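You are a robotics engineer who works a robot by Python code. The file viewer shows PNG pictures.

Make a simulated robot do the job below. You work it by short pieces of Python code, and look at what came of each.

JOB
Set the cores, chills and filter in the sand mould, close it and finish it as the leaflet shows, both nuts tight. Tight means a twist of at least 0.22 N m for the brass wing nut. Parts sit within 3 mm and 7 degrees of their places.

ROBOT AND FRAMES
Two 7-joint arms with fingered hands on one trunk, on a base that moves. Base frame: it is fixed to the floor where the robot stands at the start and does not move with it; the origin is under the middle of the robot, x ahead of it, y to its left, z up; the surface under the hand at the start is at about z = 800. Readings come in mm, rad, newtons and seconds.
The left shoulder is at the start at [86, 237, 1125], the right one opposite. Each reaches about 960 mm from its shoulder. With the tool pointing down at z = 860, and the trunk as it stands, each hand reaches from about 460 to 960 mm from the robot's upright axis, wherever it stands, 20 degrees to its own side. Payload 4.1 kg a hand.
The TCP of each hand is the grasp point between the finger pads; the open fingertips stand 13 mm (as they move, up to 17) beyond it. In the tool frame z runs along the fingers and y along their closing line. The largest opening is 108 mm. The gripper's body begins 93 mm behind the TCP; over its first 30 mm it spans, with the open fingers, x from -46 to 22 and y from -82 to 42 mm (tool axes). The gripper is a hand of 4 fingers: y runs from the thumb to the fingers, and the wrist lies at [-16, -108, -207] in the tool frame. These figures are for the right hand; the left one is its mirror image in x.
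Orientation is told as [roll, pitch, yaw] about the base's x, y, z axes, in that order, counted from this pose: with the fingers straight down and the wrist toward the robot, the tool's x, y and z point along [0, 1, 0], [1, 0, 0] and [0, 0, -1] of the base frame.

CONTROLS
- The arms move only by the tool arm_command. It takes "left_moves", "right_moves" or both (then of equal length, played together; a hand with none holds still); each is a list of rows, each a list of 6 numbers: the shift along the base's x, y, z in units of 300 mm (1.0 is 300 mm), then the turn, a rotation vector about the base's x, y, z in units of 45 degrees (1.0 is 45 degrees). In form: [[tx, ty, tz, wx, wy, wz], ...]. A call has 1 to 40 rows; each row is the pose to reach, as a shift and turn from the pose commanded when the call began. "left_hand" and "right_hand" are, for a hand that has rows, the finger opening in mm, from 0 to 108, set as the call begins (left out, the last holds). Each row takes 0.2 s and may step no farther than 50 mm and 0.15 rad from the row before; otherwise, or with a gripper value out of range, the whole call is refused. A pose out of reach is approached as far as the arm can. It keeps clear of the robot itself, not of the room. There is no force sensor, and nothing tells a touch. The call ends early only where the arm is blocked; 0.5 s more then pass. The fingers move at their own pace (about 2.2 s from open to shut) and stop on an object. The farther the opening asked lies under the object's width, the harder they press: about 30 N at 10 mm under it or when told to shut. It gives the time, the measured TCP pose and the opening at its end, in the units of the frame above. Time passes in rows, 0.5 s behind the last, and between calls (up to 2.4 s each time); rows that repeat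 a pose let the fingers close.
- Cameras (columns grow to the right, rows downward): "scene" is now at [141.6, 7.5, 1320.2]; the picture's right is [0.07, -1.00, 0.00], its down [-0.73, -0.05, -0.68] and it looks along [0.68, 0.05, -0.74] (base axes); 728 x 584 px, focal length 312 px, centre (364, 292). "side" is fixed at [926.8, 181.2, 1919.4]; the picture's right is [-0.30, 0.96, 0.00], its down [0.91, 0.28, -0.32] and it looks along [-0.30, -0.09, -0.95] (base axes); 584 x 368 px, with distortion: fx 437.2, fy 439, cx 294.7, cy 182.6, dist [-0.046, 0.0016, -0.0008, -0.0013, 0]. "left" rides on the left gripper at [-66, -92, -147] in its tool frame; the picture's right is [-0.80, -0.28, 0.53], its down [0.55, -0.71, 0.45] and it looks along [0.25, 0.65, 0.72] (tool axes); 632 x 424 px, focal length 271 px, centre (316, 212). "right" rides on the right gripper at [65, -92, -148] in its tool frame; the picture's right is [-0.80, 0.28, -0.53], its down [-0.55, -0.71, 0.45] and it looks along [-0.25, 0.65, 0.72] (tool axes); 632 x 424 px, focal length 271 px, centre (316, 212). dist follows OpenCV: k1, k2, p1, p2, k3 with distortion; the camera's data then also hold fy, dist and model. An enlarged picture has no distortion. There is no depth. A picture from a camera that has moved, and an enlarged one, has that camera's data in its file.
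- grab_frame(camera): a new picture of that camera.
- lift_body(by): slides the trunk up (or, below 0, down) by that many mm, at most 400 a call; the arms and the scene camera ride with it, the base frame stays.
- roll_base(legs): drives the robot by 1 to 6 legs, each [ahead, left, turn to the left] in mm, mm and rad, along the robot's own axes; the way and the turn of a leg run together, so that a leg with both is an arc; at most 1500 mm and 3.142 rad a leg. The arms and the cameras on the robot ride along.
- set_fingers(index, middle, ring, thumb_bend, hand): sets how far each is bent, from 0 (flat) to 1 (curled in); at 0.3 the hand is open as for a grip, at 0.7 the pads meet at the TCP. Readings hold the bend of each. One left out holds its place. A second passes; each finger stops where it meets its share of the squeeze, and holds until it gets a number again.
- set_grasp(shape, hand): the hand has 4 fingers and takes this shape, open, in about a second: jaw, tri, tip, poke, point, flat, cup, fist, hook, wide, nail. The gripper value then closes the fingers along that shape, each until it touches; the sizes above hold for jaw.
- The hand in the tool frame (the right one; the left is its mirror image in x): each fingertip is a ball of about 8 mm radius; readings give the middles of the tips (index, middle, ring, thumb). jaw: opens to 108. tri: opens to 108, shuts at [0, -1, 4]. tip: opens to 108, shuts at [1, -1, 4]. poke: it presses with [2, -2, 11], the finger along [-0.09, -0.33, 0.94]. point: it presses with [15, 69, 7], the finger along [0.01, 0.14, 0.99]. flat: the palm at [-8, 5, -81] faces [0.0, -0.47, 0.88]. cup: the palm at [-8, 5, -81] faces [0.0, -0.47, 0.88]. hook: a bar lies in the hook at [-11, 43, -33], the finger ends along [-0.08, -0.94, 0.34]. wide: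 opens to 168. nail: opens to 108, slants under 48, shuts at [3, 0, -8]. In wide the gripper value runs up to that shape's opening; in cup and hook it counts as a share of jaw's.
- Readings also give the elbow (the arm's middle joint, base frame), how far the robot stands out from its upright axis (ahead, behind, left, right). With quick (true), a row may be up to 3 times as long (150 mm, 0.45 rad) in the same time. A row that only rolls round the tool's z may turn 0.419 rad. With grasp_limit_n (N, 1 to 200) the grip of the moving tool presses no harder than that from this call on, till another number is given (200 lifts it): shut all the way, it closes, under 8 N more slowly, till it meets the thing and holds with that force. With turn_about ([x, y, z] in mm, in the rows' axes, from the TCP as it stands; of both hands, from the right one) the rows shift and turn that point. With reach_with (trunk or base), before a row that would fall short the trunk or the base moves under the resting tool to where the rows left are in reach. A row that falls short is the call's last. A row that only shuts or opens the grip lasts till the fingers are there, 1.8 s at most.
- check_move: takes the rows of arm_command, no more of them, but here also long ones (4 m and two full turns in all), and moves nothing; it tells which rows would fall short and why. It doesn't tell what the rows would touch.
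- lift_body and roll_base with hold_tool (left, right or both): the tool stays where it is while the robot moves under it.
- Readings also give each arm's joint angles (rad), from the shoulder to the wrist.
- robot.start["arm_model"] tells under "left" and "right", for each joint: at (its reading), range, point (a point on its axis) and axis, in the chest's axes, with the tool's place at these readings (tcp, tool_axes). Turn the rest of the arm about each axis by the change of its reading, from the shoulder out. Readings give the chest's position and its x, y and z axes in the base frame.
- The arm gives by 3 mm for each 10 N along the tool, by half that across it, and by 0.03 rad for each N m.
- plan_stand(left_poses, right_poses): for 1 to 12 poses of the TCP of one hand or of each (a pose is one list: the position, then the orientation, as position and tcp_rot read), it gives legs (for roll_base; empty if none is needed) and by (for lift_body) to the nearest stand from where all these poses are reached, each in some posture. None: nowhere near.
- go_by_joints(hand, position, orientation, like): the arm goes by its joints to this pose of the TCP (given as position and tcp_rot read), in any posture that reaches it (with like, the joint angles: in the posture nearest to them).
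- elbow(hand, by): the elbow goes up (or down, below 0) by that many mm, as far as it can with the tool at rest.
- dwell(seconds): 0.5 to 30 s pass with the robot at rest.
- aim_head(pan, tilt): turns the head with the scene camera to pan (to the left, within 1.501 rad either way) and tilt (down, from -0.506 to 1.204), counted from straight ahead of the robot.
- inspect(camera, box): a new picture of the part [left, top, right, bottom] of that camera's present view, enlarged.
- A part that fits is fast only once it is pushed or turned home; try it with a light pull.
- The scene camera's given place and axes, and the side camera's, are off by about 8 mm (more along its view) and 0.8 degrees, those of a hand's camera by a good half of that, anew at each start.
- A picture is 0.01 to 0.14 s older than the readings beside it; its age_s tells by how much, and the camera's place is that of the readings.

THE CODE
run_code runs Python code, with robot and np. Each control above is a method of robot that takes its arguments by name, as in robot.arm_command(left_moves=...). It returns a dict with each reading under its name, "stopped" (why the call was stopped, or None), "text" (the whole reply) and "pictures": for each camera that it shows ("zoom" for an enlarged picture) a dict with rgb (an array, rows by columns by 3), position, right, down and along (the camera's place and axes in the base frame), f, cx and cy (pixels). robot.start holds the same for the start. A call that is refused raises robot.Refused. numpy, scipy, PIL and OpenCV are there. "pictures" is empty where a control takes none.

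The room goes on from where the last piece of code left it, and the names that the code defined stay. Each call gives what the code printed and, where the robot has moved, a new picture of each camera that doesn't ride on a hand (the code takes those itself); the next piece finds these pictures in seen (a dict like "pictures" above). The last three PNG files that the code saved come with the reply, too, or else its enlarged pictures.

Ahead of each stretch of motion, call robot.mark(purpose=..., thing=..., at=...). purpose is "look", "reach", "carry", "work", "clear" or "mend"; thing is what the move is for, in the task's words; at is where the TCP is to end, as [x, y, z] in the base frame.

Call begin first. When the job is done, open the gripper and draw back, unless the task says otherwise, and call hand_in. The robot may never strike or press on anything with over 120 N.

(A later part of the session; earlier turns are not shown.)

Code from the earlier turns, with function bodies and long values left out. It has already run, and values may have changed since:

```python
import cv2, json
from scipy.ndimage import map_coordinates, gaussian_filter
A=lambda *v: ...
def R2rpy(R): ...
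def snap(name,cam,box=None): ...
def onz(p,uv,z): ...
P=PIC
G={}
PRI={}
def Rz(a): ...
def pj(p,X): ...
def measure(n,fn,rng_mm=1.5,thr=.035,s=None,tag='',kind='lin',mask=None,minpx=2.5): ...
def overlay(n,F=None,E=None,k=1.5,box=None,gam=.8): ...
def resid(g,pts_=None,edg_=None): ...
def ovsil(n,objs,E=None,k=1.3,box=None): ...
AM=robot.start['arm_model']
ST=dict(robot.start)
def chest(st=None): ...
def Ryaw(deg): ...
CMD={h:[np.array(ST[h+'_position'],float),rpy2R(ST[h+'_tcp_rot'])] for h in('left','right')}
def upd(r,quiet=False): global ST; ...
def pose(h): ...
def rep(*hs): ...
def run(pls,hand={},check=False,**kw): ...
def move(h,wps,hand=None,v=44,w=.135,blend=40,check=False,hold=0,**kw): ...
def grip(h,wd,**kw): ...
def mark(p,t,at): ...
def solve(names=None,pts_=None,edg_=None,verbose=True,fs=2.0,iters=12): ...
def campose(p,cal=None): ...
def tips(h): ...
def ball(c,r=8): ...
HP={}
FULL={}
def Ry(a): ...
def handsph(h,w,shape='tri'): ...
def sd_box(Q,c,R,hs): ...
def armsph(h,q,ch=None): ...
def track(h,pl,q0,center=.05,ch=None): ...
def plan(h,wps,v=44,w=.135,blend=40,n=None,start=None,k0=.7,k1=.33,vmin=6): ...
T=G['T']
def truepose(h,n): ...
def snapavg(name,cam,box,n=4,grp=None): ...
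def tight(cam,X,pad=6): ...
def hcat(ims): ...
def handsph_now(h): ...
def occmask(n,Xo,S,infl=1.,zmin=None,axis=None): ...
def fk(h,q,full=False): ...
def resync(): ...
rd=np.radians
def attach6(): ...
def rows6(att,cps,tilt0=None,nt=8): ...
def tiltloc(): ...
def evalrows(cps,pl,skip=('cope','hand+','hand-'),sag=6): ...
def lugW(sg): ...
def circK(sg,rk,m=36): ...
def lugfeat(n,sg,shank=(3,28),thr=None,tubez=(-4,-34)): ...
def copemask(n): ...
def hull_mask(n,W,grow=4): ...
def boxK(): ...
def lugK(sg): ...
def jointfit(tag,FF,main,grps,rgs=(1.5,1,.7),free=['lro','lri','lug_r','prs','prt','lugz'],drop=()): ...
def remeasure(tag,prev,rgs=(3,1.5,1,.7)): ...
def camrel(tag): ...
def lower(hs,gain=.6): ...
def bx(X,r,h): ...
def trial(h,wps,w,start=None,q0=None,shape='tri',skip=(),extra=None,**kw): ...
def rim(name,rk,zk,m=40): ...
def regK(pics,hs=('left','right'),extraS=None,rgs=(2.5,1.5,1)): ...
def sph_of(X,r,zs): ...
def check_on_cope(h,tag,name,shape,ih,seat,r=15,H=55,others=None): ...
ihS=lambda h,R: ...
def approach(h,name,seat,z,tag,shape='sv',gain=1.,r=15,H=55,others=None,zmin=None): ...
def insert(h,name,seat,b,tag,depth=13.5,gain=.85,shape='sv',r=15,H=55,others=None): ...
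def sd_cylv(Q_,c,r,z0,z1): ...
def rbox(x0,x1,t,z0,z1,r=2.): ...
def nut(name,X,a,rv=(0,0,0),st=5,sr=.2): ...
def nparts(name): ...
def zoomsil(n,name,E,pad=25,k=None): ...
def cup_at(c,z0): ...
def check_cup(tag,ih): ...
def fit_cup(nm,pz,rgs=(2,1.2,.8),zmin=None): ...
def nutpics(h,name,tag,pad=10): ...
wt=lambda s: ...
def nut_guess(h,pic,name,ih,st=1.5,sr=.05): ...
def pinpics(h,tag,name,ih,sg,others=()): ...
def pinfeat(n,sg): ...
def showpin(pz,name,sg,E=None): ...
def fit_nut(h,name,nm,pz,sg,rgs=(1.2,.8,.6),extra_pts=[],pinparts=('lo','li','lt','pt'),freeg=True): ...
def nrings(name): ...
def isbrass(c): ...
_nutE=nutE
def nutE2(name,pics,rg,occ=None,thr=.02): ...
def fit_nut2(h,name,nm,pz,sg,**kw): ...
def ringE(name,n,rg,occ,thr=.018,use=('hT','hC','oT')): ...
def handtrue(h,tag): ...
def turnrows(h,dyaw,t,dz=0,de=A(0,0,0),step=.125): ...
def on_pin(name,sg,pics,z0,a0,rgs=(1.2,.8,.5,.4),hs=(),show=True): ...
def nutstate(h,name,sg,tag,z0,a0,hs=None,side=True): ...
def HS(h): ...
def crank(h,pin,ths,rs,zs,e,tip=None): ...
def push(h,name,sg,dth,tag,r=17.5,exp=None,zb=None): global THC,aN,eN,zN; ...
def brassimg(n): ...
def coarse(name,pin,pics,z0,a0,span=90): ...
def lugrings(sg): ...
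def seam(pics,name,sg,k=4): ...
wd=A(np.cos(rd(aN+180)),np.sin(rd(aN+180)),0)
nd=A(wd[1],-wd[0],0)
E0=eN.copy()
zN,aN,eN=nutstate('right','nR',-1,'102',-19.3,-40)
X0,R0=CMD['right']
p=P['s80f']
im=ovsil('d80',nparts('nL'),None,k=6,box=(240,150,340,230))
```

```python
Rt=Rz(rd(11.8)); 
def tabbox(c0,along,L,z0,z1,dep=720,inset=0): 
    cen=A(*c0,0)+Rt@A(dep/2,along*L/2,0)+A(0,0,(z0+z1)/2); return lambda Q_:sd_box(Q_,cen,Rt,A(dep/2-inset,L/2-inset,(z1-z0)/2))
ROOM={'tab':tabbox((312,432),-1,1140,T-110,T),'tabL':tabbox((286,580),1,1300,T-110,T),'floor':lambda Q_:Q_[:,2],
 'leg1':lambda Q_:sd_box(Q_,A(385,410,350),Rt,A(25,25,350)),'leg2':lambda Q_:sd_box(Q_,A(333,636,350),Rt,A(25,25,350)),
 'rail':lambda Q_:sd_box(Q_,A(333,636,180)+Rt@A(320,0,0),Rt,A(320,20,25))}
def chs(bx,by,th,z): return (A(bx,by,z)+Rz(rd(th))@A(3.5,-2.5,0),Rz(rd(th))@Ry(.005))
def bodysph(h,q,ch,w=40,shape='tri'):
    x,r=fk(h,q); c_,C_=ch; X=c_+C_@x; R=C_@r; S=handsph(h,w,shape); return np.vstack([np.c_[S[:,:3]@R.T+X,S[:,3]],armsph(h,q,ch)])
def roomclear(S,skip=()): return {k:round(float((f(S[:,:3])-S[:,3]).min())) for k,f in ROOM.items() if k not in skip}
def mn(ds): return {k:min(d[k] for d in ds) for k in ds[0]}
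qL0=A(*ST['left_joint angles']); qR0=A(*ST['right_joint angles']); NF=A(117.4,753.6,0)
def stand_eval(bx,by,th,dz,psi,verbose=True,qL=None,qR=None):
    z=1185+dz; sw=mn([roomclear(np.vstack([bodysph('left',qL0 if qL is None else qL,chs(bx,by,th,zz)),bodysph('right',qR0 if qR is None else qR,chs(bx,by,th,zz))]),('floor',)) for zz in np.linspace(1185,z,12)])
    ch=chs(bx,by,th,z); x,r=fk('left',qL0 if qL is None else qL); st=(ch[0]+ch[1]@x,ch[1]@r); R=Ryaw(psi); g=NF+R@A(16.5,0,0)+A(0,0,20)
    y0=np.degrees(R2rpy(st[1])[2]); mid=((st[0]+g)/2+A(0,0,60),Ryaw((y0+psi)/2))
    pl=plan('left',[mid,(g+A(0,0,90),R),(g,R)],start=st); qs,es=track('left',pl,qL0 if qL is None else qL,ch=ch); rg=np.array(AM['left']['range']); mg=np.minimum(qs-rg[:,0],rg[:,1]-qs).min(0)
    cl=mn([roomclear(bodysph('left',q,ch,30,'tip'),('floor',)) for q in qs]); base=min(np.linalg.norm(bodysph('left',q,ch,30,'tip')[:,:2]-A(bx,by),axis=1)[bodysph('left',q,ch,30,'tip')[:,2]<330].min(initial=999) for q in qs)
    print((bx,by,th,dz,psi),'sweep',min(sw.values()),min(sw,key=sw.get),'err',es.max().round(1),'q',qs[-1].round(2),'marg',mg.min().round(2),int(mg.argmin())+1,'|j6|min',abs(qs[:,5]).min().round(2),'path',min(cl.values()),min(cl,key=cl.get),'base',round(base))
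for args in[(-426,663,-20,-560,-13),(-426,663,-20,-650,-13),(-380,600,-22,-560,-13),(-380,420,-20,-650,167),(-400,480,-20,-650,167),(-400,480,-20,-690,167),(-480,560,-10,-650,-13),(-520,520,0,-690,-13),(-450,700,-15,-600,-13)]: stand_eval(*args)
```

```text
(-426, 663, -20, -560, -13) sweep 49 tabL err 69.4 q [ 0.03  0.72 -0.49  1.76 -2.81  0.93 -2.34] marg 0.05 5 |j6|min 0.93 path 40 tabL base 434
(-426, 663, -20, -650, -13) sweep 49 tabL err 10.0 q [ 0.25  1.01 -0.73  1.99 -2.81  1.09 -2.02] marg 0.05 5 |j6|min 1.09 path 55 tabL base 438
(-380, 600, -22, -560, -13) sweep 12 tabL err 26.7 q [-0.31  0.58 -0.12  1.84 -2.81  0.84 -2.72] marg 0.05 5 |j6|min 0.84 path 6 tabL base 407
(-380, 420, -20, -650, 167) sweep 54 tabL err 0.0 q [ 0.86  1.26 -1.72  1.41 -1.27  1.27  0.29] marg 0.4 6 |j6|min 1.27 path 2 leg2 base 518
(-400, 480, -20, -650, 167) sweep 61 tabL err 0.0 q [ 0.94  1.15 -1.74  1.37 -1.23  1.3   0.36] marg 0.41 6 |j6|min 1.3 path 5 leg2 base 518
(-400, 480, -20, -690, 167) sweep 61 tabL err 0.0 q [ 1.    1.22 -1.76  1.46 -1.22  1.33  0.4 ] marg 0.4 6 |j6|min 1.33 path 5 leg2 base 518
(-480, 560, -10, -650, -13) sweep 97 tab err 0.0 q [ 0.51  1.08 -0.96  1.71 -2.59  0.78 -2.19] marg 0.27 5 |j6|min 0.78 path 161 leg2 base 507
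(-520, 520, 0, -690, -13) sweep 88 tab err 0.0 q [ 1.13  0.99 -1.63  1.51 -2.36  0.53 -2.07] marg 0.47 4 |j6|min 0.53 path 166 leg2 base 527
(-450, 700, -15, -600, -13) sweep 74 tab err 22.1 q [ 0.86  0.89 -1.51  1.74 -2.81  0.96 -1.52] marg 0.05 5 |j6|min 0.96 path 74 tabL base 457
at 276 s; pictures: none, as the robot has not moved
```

```python
for args in[(-520,520,0,-600,-13),(-520,480,0,-690,-13),(-560,500,0,-690,-13),(-560,500,0,-620,-13),(-500,470,-4,-690,-13),(-540,520,-3,-690,-13),(-600,500,0,-690,-13)]: stand_eval(*args)
tt=np.linspace(0,2*np.pi,60); foot=[np.c_[x+r*np.cos(tt),y+r*np.sin(tt),np.full(60,z)] for x,y,r,z in((-540,510,310,0),(-6,55,310,0),(-540,510,520,0))]
overlay('d103f',foot,None,k=2,gam=.7).save('a.png')
cands=[]
for n,p in P.items():
    if p['cam'] in('left','right') and p['rgb'].shape[:2]==(424,632) and abs(p['f']-271)<2:
        c_,R_=campose(p); Y=(foot[2]-c_)@R_
        if (Y[:,2]>50).mean()>.3:
            q=pj(p,foot[2][Y[:,2]>50]); cands.append((int(((q>0)&(q<A(632,424))).all(1).sum()),n))
print(sorted(cands)[::-1][:8])
hcat([overlay(n,[f[((f-campose(P[n])[0])@campose(P[n])[1])[:,2]>50] for f in foot],None,k=1.2) for _,n in sorted(cands)[::-1][:2]]).save('b.png')
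```

```text
(-520, 520, 0, -600, -13) sweep 88 tab err 0.0 q [ 0.93  0.86 -1.5   1.28 -2.43  0.45 -2.17] marg 0.43 5 |j6|min 0.45 path 166 leg2 base 554
(-520, 480, 0, -690, -13) sweep 96 tab err 0.0 q [ 1.15  1.05 -1.7   1.47 -2.29  0.43 -2.13] marg 0.46 4 |j6|min 0.43 path 166 leg2 base 527
(-560, 500, 0, -690, -13) sweep 131 tab err 0.0 q [ 1.25  0.93 -1.83  1.31 -2.13  0.35 -2.19] marg 0.47 4 |j6|min 0.35 path 166 leg2 base 528
(-560, 500, 0, -620, -13) sweep 131 tab err 0.0 q [ 1.14  0.82 -1.83  1.14 -2.18  0.27 -2.17] marg 0.47 4 |j6|min 0.27 path 166 leg2 base 570
(-500, 470, -4, -690, -13) sweep 98 tab err 0.0 q [ 0.96  1.19 -1.49  1.59 -2.36  0.49 -2.16] marg 0.43 4 |j6|min 0.49 path 165 leg2 base 526
(-540, 520, -3, -690, -13) sweep 122 tab err 0.0 q [ 1.14  1.03 -1.66  1.47 -2.32  0.49 -2.07] marg 0.47 4 |j6|min 0.49 path 166 leg2 base 527
(-600, 500, 0, -690, -13) sweep 170 tab err 0.0 q [ 1.29  0.85 -1.94  1.11 -1.73  0.24 -2.52] marg 0.48 4 |j6|min 0.24 path 166 leg2 base 528
[(60, 'leftF'), (60, 'l61f'), (60, 'l60f'), (60, 'l59f'), (60, 'l57f'), (60, 'l56f'), (42, 'l37f'), (42, 'l36f')]
at 276 s; pictures: a.png, b.png
```

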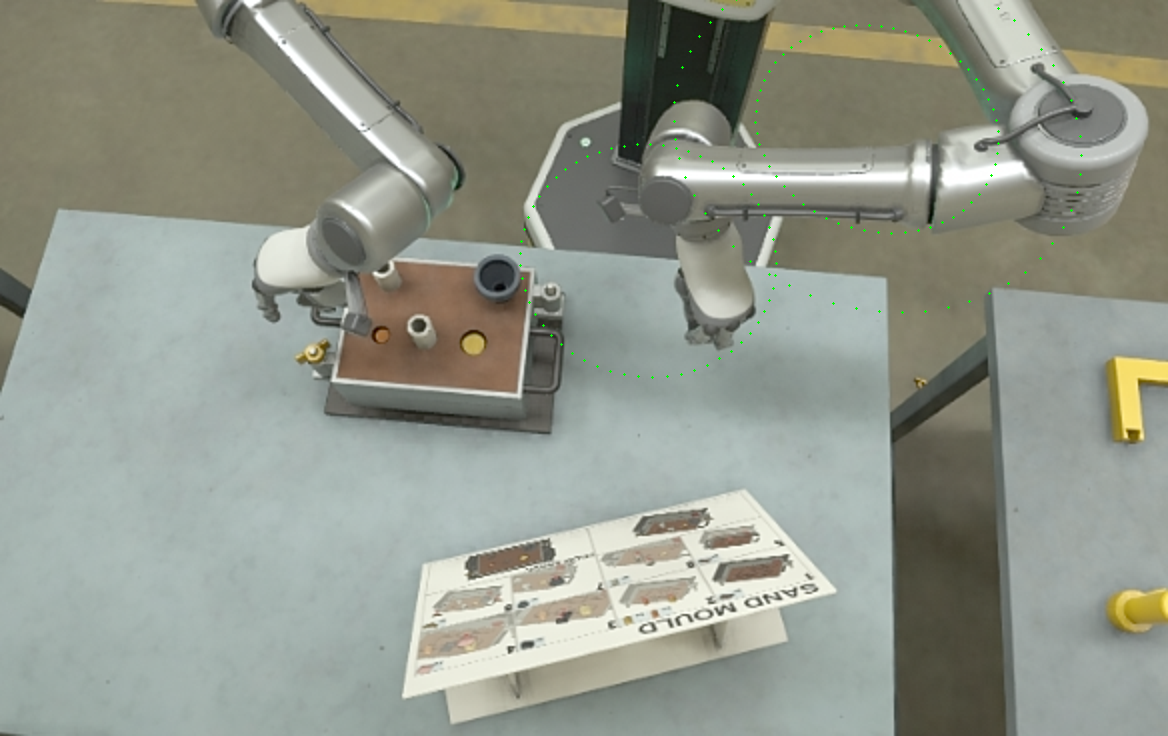

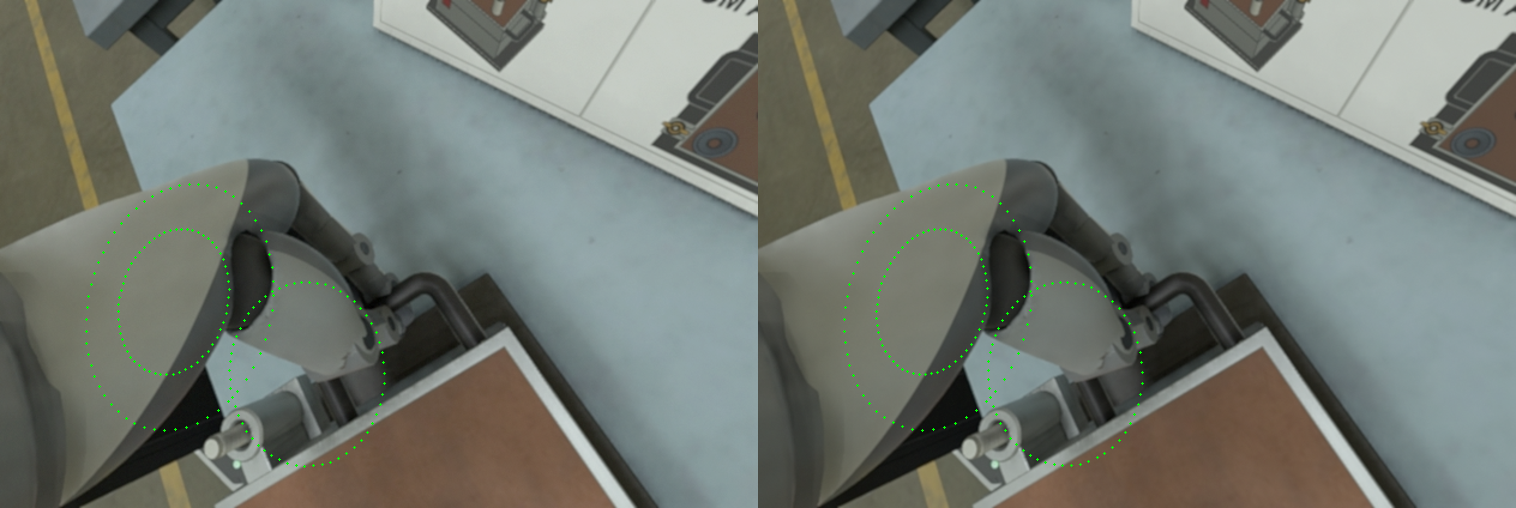

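```python
stand_eval(-525,545,-3.2,-690,-13)
mark('mend','fallen brass wing nut: fetch it from the floor',NF+A(0,16,20))
bx_,by_,th_b=ST['robot x, y, heading']; d=Rz(-th_b)@A(-525-bx_,545-by_,0)
upd(robot.roll_base(legs=[[float(d[0]),float(d[1]),0.]])); resync(); rep('left','right'); print(ST['robot x, y, heading'],ST['stands out'])
def sweepnow(dz):
    c_,C_=chest(); return mn([roomclear(np.vstack([bodysph(h,A(*ST[h+'_joint angles']),(c_+A(0,0,z),C_)) for h in('left','right')])) for z in np.linspace(0,dz,14)])
print(sweepnow(-690))
```

```text
(-525, 545, -3.2, -690, -13) sweep 103 tab err 0.0 q [ 1.06  1.02 -1.54  1.55 -2.4   0.6  -2.05] marg 0.46 5 |j6|min 0.6 path 166 leg2 base 527
t=280.1 left pos [ 45.8 679.3 974.9] rpy° [ 0.11 -0.06 40.39] err [0. 0. 0.] [0. 0. 0.] w 0.0 
   q [1.688, 0.96, -1.585, 2.046, -1.932, 1.672, -0.922] tips [[-10.2, 5.0, 4.8], [10.5, 1.1, 1.8], [27.3, -3.6, -71.6], [-1.6, -2.5, 1.9]] chest [-499.6, 547.6, 1183.4]
t=280.1 right pos [ 157.2  259.8 1007.7] rpy° [ -0.11   0.   -81.59] err [0. 0. 0.] [0. 0. 0.] w 58.5 
   q [1.681, 0.86, -1.651, 1.763, 1.401, -1.785, 2.536] tips [[12.6, 49.9, 6.2], [-8.7, -4.1, -51.0], [-27.1, -8.8, -59.4], [6.0, -3.1, -44.3]] chest [-499.6, 547.6, 1183.4]
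[-509.0, 550.7, -0.089] [742.0, 289.0, 497.0, 468.0]
{'tab': 90, 'tabL': 166, 'floor': 276, 'leg1': 132, 'leg2': 216, 'rail': 263}
at 280 s; pictures: scene, side
```

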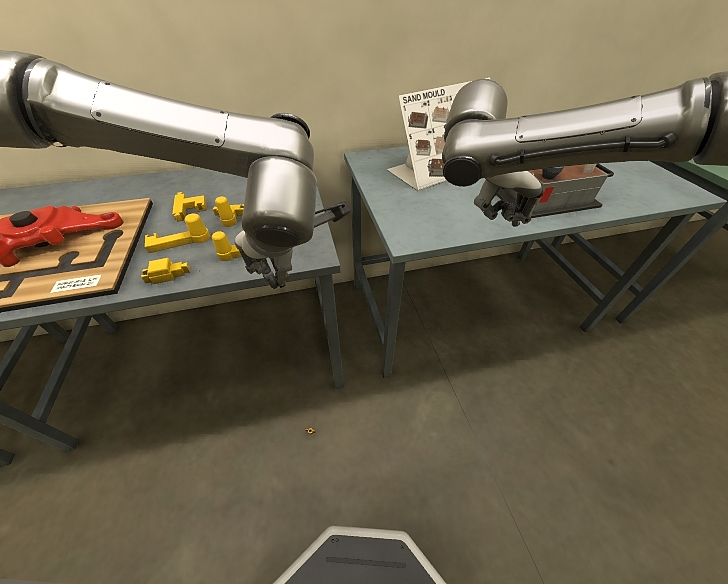

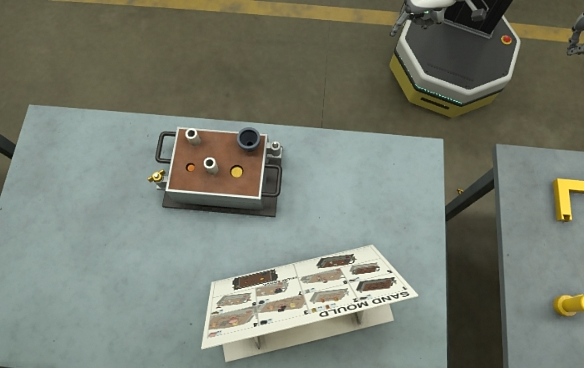

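```python
FULL['scene']=snap('s104f','scene'); p=P['s104f']; print(onz(p,A(310.5,431),10),onz(p,A(391,257),T),onz(p,A(340,267),790),onz(p,A(338,387),0),onz(p,A(388,375),0))
ok=np.linalg.norm(onz(p,A(391,257),T)[:2]-A(313,434))<25
if ok:
    upd(robot.lift_body(by=-400.)); upd(robot.lift_body(by=-285.)); resync(); rep('left','right'); print(ST['trunk travel left (down, up)'])
    upd(robot.set_grasp(shape='tip',hand='left')); rep('left')
    FULL['scene']=snap('s105f','scene'); snapavg('s105','scene',tight('scene',np.array([NF+A(a,b,10) for a in(-30,30) for b in(-30,30)])),4); ovsil('s105',nparts('nL'),None,k=1.5).save('a.png')
```

```text
[119.571 753.123  10.   ] [309.569 445.975 802.065] [285.305 588.329 790.   ] [319.366 644.109   0.   ] [374.768 405.223   0.   ]
t=289.7 left pos [ 45.7 679.5 291.2] rpy° [ 0.11 -0.06 40.39] err [0. 0. 0.] [0. 0. 0.] w 0.0 
   q [1.688, 0.956, -1.588, 2.04, -1.934, 1.667, -0.923] tips [[-10.2, 5.0, 4.8], [10.5, 1.1, 1.8], [27.3, -3.6, -71.6], [-1.6, -2.5, 1.9]] chest [-502.5, 546.8, 500.7]
t=289.7 right pos [156.6 260.1 323.7] rpy° [ -0.17   0.   -81.59] err [0. 0. 0.] [0. 0. 0.] w 58.5 
   q [1.677, 0.857, -1.651, 1.752, 1.396, -1.784, 2.531] tips [[12.6, 49.9, 6.2], [-8.7, -4.1, -51.0], [-27.1, -8.8, -59.4], [6.0, -3.1, -44.3]] chest [-502.5, 546.8, 500.7]
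[-6.0, 934.0]
t=290.6 left pos [ 45.7 679.5 291.1] rpy° [ 0.11 -0.06 40.39] err [ 0.   0.  -0.1] [0. 0. 0.] w 99.2 
   q [1.688, 0.956, -1.588, 2.04, -1.934, 1.667, -0.923] tips [[-0.6, 60.0, 3.5], [9.8, -5.8, -47.4], [27.0, -6.5, -61.0], [6.7, -57.0, 2.7]] chest [-502.6, 546.8, 500.6]
at 291 s; pictures: scene, side, a.png
```

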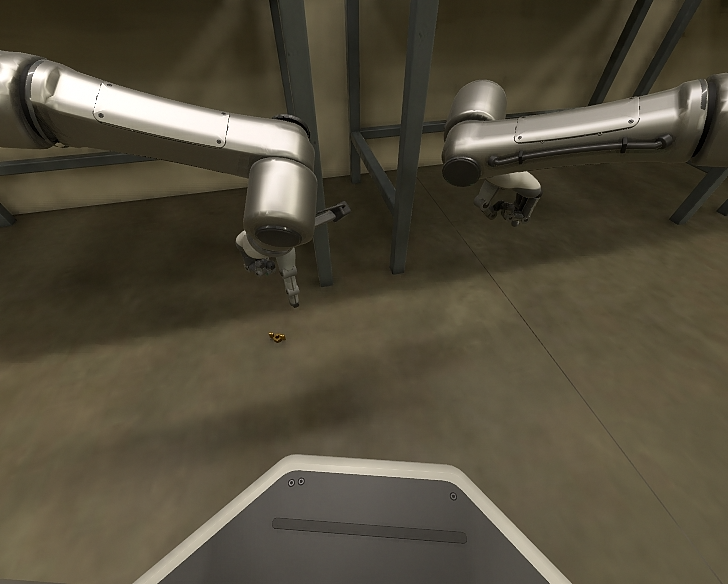

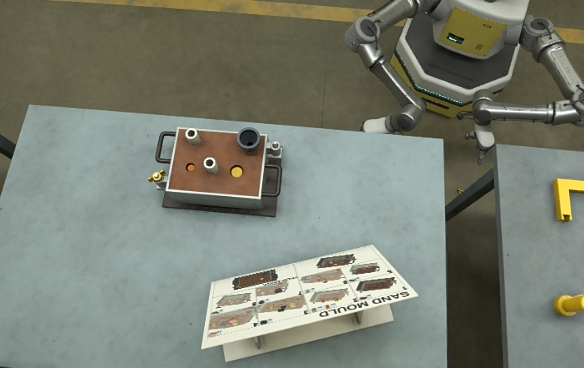

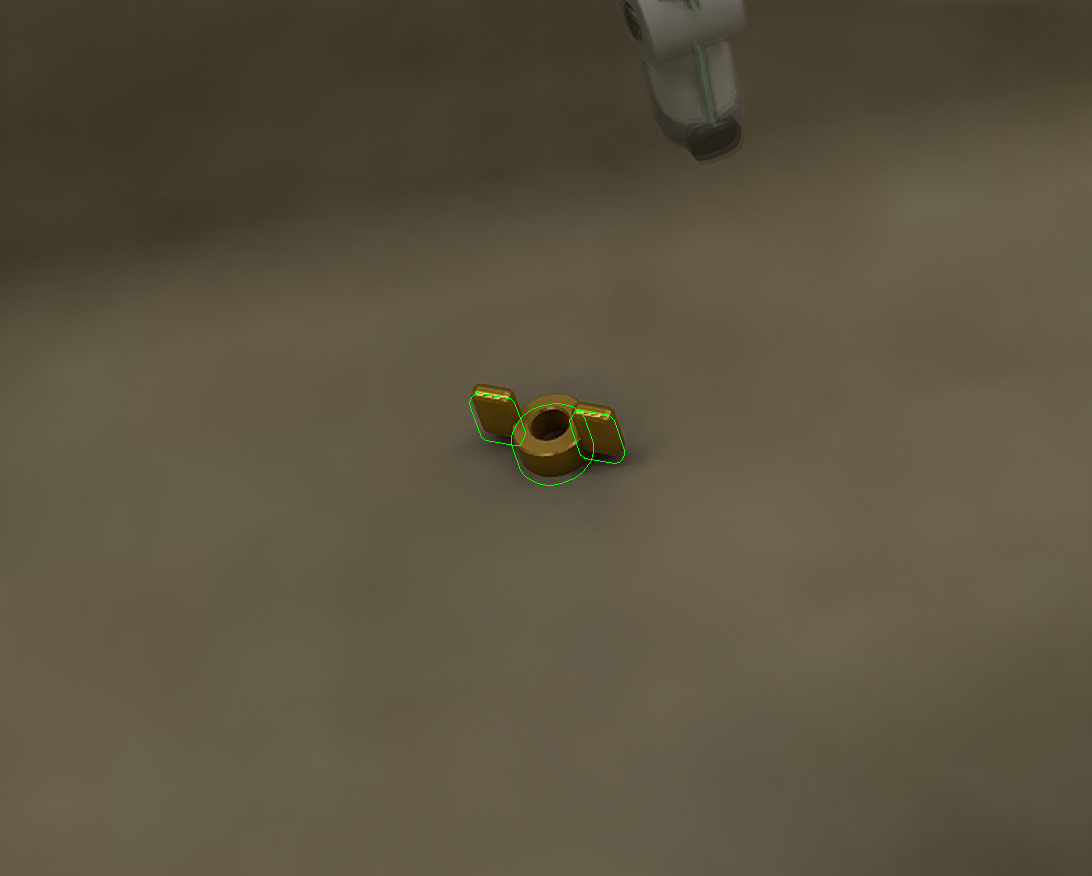

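```python
nm=nut('nL',A(119.8,754.2,0),rd(77)); PRI['nLz']=(0,.05); PRI['nLu']=(0,1e-3); PRI['nLv']=(0,1e-3)
for rg in(1.5,1,.7): E=_nutE('nL',['s105'],rg); solve(nm,[],E,verbose=False)
NF=HP['nL'](G)[0].copy(); aF=np.degrees(G['nLa']); print(NF,aF,len(resid(G,[],E)))
RF=Ryaw(aF-90); gF=NF+RF@A(16.5,0,0)+A(0,0,19.5)-RF@A(-1,-.5,0); hF=gF+A(0,0,32)
wL=[((CMD['left'][0]+hF)/2+A(0,0,30),Ryaw(10)),(hF+A(0,0,45),RF),(hF,RF)]
pl=plan('left',wL,blend=[50,20]); qs,es=track('left',pl+[(gF,RF)],ST['left_joint angles']); print(len(pl),es.max(),qs[-1].round(2),mn([roomclear(bodysph('left',q,chest(),26,'tip')) for q in qs]))
print(run({'left':pl+[(gF+A(0,0,15),RF),(gF,RF)]},check=True)[:500])
```

```text
[119.421 753.253  -0.001] 76.78806743742786 64
13 0.016412799106926734 [ 0.92  1.07 -1.37  1.62 -2.46  0.67 -2.08] {'tab': 340, 'tabL': 214, 'floor': 8, 'leg1': 342, 'leg2': 165, 'rail': 188}
every row is in reach
left fingertips at the last pose, as now bent (base frame): [[184.0, 755.0, 16.0], [122.0, 780.0, 70.0], [122.0, 798.0, 78.0], [66.0, 791.0, 17.0]]
at 293 s; pictures: scene, side
```

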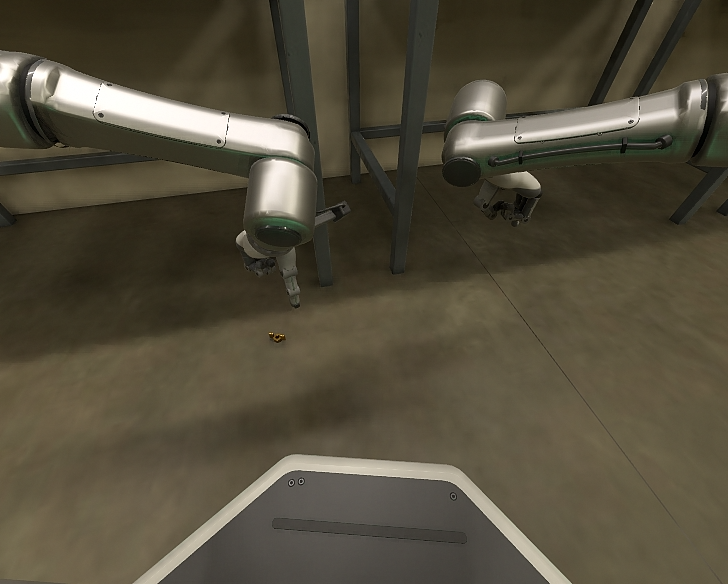

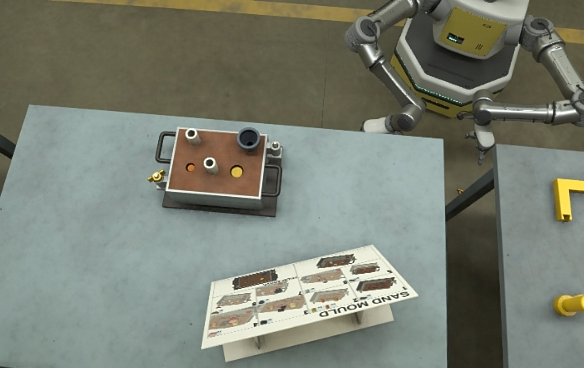

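```python
run({'left':pl},{'left':22}); rep('left')
n=nutpics('left','nL','106',pad=22); FULL['scene']=snap('s106f','scene'); snapavg('s106','scene',tight('scene',np.array([NF+A(a,b,c) for a in(-30,30) for b in(-30,30) for c in(0,60)])),3)
tb=[ball(t,8) for t in tips('left')[[0,3]]]
hcat([ovsil(n,nparts('nL')+tb,None,k=1.35),ovsil('s106',nparts('nL')+tb,None,k=2.4,box=(230,130,500,370))]).save('a.png')
```

```text
t=297.5 left pos [122.6 770.4  50.3] rpy° [ -0.23  -0.06 -13.46] err [-1.308  0.225 -1.199] [-0.24 -0.   -0.25] w 21.7 
   q [1.3, 1.086, -1.831, 1.716, -2.501, 0.585, -1.728] tips [[-0.4, 19.4, 4.0], [9.4, -3.7, -50.5], [27.4, -8.2, -60.6], [1.6, -20.3, 3.4]] chest [-504.6, 547.7, 495.7]
at 298 s; pictures: scene, side, a.png
```

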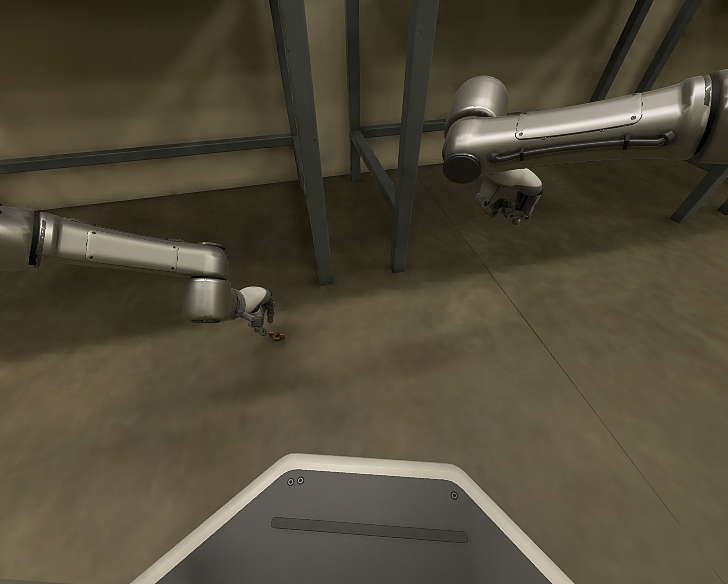

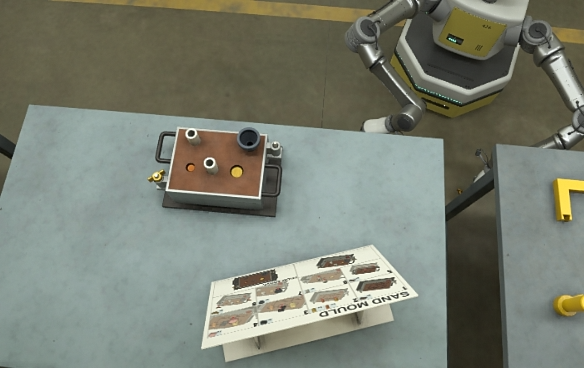

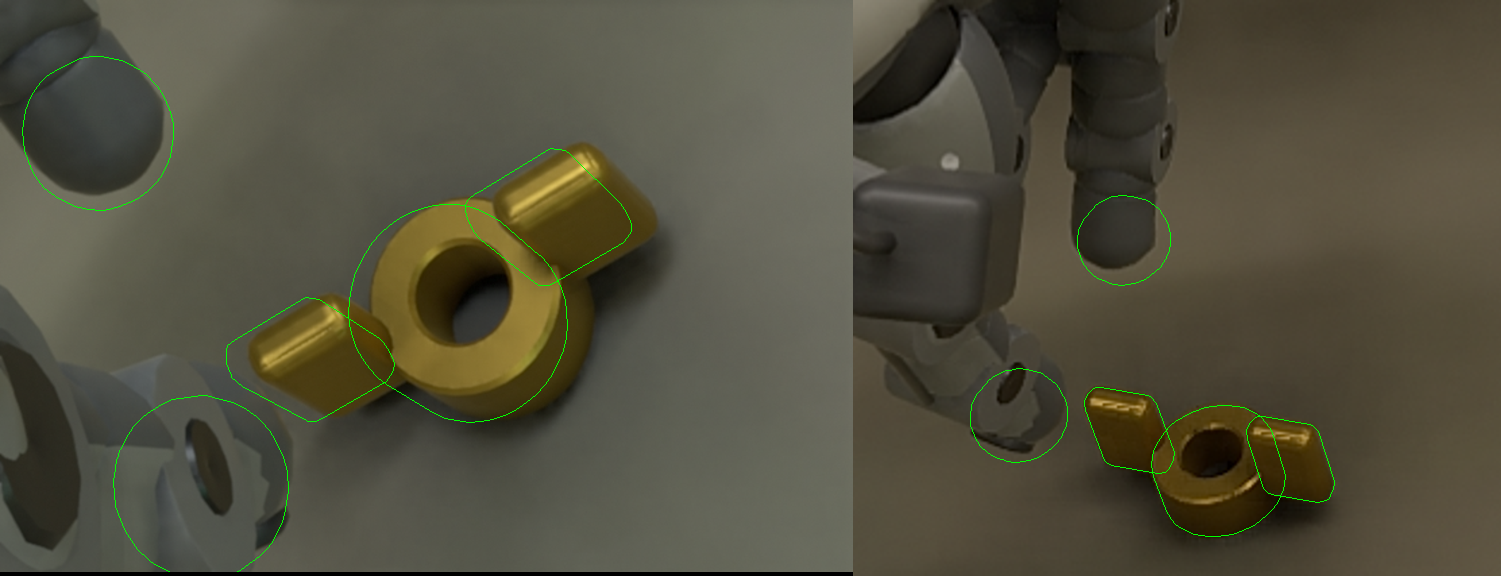

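```python
def ringE2(name,n,rg,occ,thr=.018):
    E=ringE(name,n,rg,occ,thr); F=nrings(name); hl=cv2.convexHull(pj(P[n],F['hC'](G)).astype(np.float32)); ms=[hull_mask(n,f(G),4) for f in nparts(name)[1:]]
    e=measure(n,F['hB'],rng_mm=rg,thr=thr,tag='hB',minpx=2.,mask=lambda u:cv2.pointPolygonTest(hl,(float(u[0]),float(u[1])),True)>5 and all(m(u) for m in ms) and occ(u)); return E+([e] if e else [])
def handnut(h,name,n,shift=None,st=2.5,free=()):
    nmg=[f'g{n}:{i}' for i in range(6)]
    for k in nmg[:3]: PRI[k]=(0,st)
    if shift is not None:
        f=lambda g:HP[name](g)[0]+A(0,0,12); solve(nmg,[(n,pj(P[n],f(G))+shift,f,.6)],[],verbose=False)
    for rg in(1.5,1,.6,.5):
        occ={n:occmask(n,HP[name](G)[0]-A(0,0,10),handsph_now(h),infl=-1)}; E=_nutE(name,[n],rg,occ)+(ringE2(name,n,rg,occ[n]) if rg<.9 else []); sd=solve(nmg+list(free),[],E,verbose=False)
    X,R=truepose(h,n); print(h,len(resid(G,[],E)),np.median(abs(resid(G,[],E))).round(2),'true-read',X-pose(h)[0],'true-cmd',X-CMD[h][0],[round(float(sd[k]),2) for k in nmg[:3]],'nut in tool',R.T@(HP[name](G)[0]-X),'a',np.degrees(G[name+'a']).round(1))
    return E
E=handnut('left','nL','l106',A(24,-3)/1.35,free=['nLa']); ovsil('l106',nparts('nL'),E,k=1.35).save('a.png')
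X,R=truepose('left','l106'); d=R.T@(HP['nL'](G)[0]-X)-A(-16.3,-.4,18.6); print(d)
tg=CMD['left'][0]+R@d
move('left',[(tg+A(0,0,18),None),(tg,None)],v=12,blend=5); rep('left')
n=nutpics('left','nL','107',pad=22)
for i in range(6): G[f'gl107:{i}']=G[f'gl106:{i}']
E=handnut('left','nL','l107'); X,R=truepose('left','l107'); tb=[ball(X+R@A(*ST['left_fingertips'][i]),8) for i in(0,3)]
ovsil('l107',nparts('nL')+tb,E,k=1.35).save('b.png')
```

```text
left 128 0.21 true-read [ 2.242  2.499 -1.229] true-cmd [ 0.934  2.723 -2.428] [0.42, 0.4, 0.57] nut in tool [-20.211  -0.745  49.137] a 76.6
[-3.911 -0.345 30.537]
t=298.8 left pos [123.6 766.   20.9] rpy° [ -0.11  -0.06 -13.46] err [ 0.933 -0.351 -0.074] [-0.12 -0.03 -0.25] w 21.7 
   q [1.236, 1.038, -1.805, 1.667, -2.56, 0.585, -1.698] tips [[-0.4, 19.4, 4.0], [9.4, -3.7, -50.5], [27.4, -8.2, -60.6], [1.6, -20.3, 3.4]] chest [-504.6, 547.7, 495.7]
left 99 0.51 true-read [0.565 1.198 0.49 ] true-cmd [1.498 0.847 0.415] [0.38, 0.37, 0.6] nut in tool [-14.631  -1.373  21.414] a 76.6
at 299 s; pictures: scene, side, a.png, b.png
```

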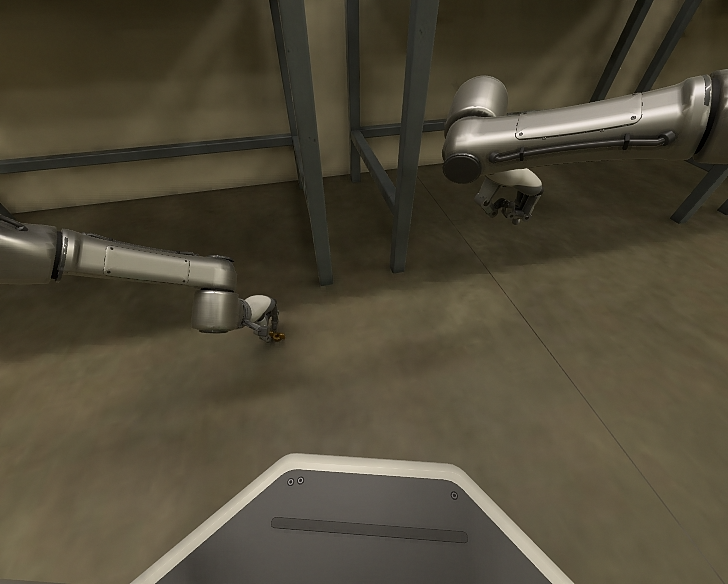

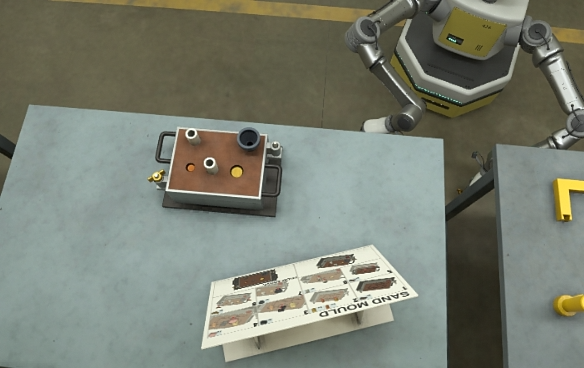

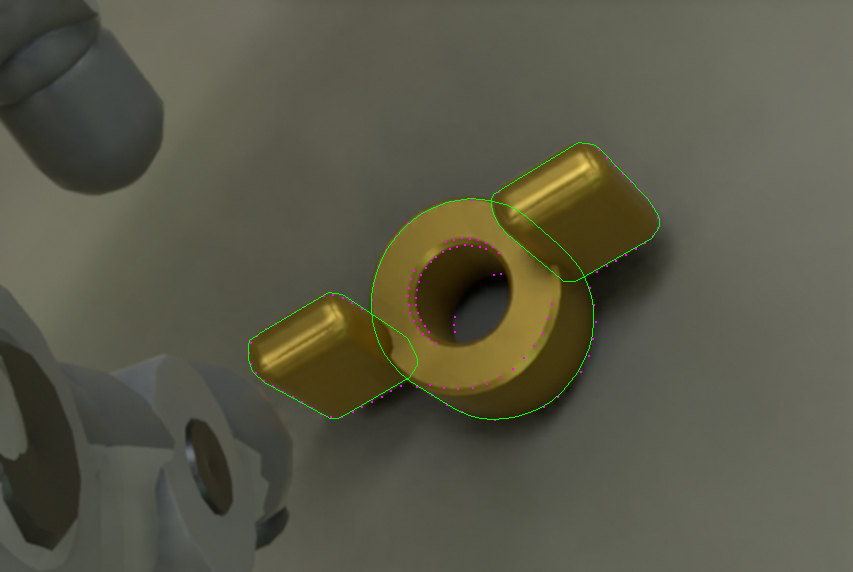

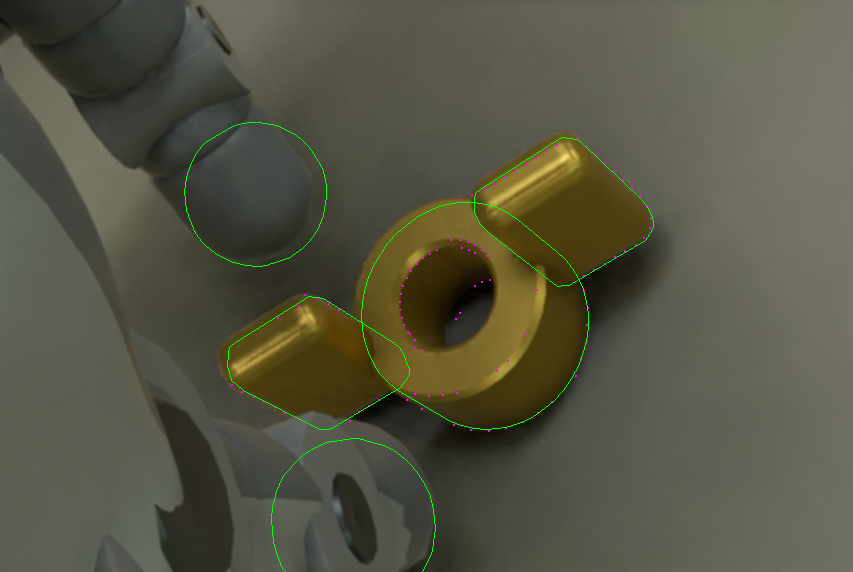

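```python
n='l107'; nmg=[f'g{n}:{i}' for i in range(6)]
for rg in(2,1.5,1.2,1,.7):
    occ={n:occmask(n,HP['nL'](G)[0]-A(0,0,10),handsph_now('left'),infl=-3)}; E=_nutE('nL',[n],rg,occ); solve(nmg,[],E,verbose=False,fs=4)
E+=ringE2('nL',n,.6,occ[n]); solve(nmg,[],E)
X,R=truepose('left',n); print(X-CMD['left'][0],R.T@(HP['nL'](G)[0]-X)); tb=[ball(X+R@A(*ST['left_fingertips'][i]),8) for i in(0,3)]
ovsil('l107',nparts('nL')+tb,E,k=1.35).save('b.png')
```

```text
it 2 n 87 rms 0.7 med 0.5
[1.362 0.809 0.768] [-14.557  -1.247  21.77 ]
at 299 s; pictures: b.png
```

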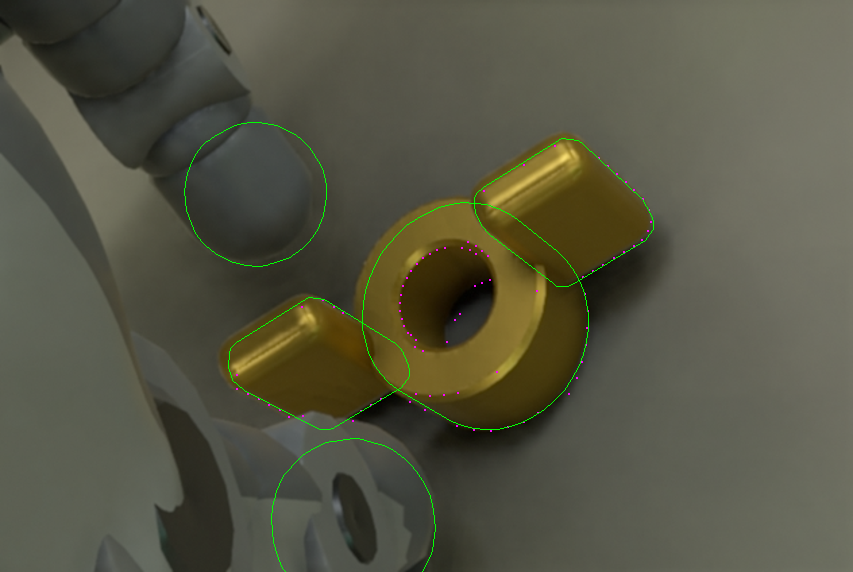

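```python
def chroma(n):
    c=gaussian_filter(P[n]['rgb'].astype(float),(.8,.8,0)); v=np.clip(((c[...,0]+c[...,1])/2-c[...,2])/((c[...,0]+c[...,1])/2+8),0,1); v=np.clip((v-.2)/.45,0,1)
    p={k:x for k,x in P[n].items() if not k.startswith('_') or k=='_R'}; p['rgb']=np.stack([40+200*v,40+160*v,40+0*v],-1); p['name']=n+'c'; P[n+'c']=p; return n+'c'
nc=chroma('l107')
for rg in(2,1.2,.8,.6):
    occ={nc:occmask(n,HP['nL'](G)[0]-A(0,0,10),handsph_now('left'),infl=-3)}; E=_nutE('nL',[nc],rg,occ); solve(nmg,[],E,verbose=False,fs=4)
E+=ringE2('nL',n,.6,occ[nc]); solve(nmg,[],E)
X,R=truepose('left',n); print(X-CMD['left'][0],R.T@(HP['nL'](G)[0]-X)); tb=[ball(X+R@A(*ST['left_fingertips'][i]),8) for i in(0,3)]
hcat([ovsil('l107',nparts('nL')+tb,E,k=1.2),ovsil(nc,nparts('nL'),E,k=1.2)]).save('b.png')
```

```text
it 11 n 132 rms 0.42 med 0.23
[ 2.894  1.14  -2.82 ] [-15.227  -2.69   18.192]
at 299 s; pictures: b.png
```

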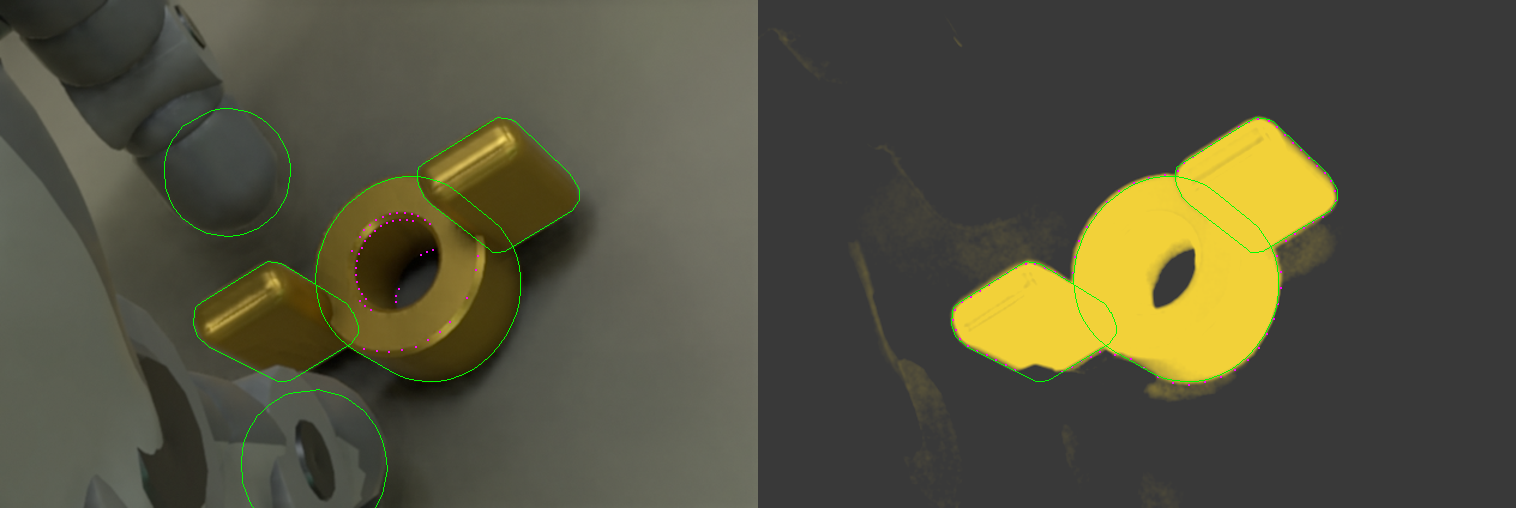

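```python
X0,R0=CMD['left']; X1=X0+R0@A(.9,-2.0,0)
run({'left':[(X1,R0),(X1,R0)]},{'left':0},grasp_limit_n=20); grip('left',0); rep('left')
snapavg('l108h','left',[280,225,385,296],2)
move('left',[(X1+A(0,0,22),None)],v=8); rep('left')
snapavg('l109h','left',[280,225,385,296],2); FULL['scene']=snap('s109f','scene'); snapavg('s109','scene',tight('scene',np.array([NF+A(a,b,c) for a in(-30,30) for b in(-30,30) for c in(0,60)])),3)
hcat([overlay(n,None,k=1.2) for n in('l108h','l109h')]).save('a.png'); overlay('s109',None,k=3,box=(230,150,500,390),gam=.6).save('b.png')
```

```text
t=301.3 left pos [122.5 767.5  21.6] rpy° [ -0.11  -0.06 -13.46] err [ 1.574 -0.184  0.626] [-0.12 -0.03 -0.25] w 2.7 
   q [1.232, 1.042, -1.801, 1.674, -2.566, 0.59, -1.696] tips [[-2.1, 7.6, 3.5], [9.0, -2.8, -63.7], [27.7, -4.7, -71.0], [-0.8, -7.8, 3.2]] chest [-504.6, 547.7, 495.7]
t=302.6 left pos [121.2 768.1  42.9] rpy° [ -0.11  -0.06 -13.46] err [ 0.274  0.416 -0.074] [-0.12 -0.03 -0.25] w 2.2 
   q [1.276, 1.075, -1.81, 1.716, -2.524, 0.6, -1.719] tips [[-2.1, 7.6, 3.5], [9.0, -2.8, -63.7], [27.0, -3.7, -71.6], [-0.8, -7.8, 3.2]] chest [-504.6, 547.7, 495.7]
at 303 s; pictures: scene, side, a.png, b.png
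```

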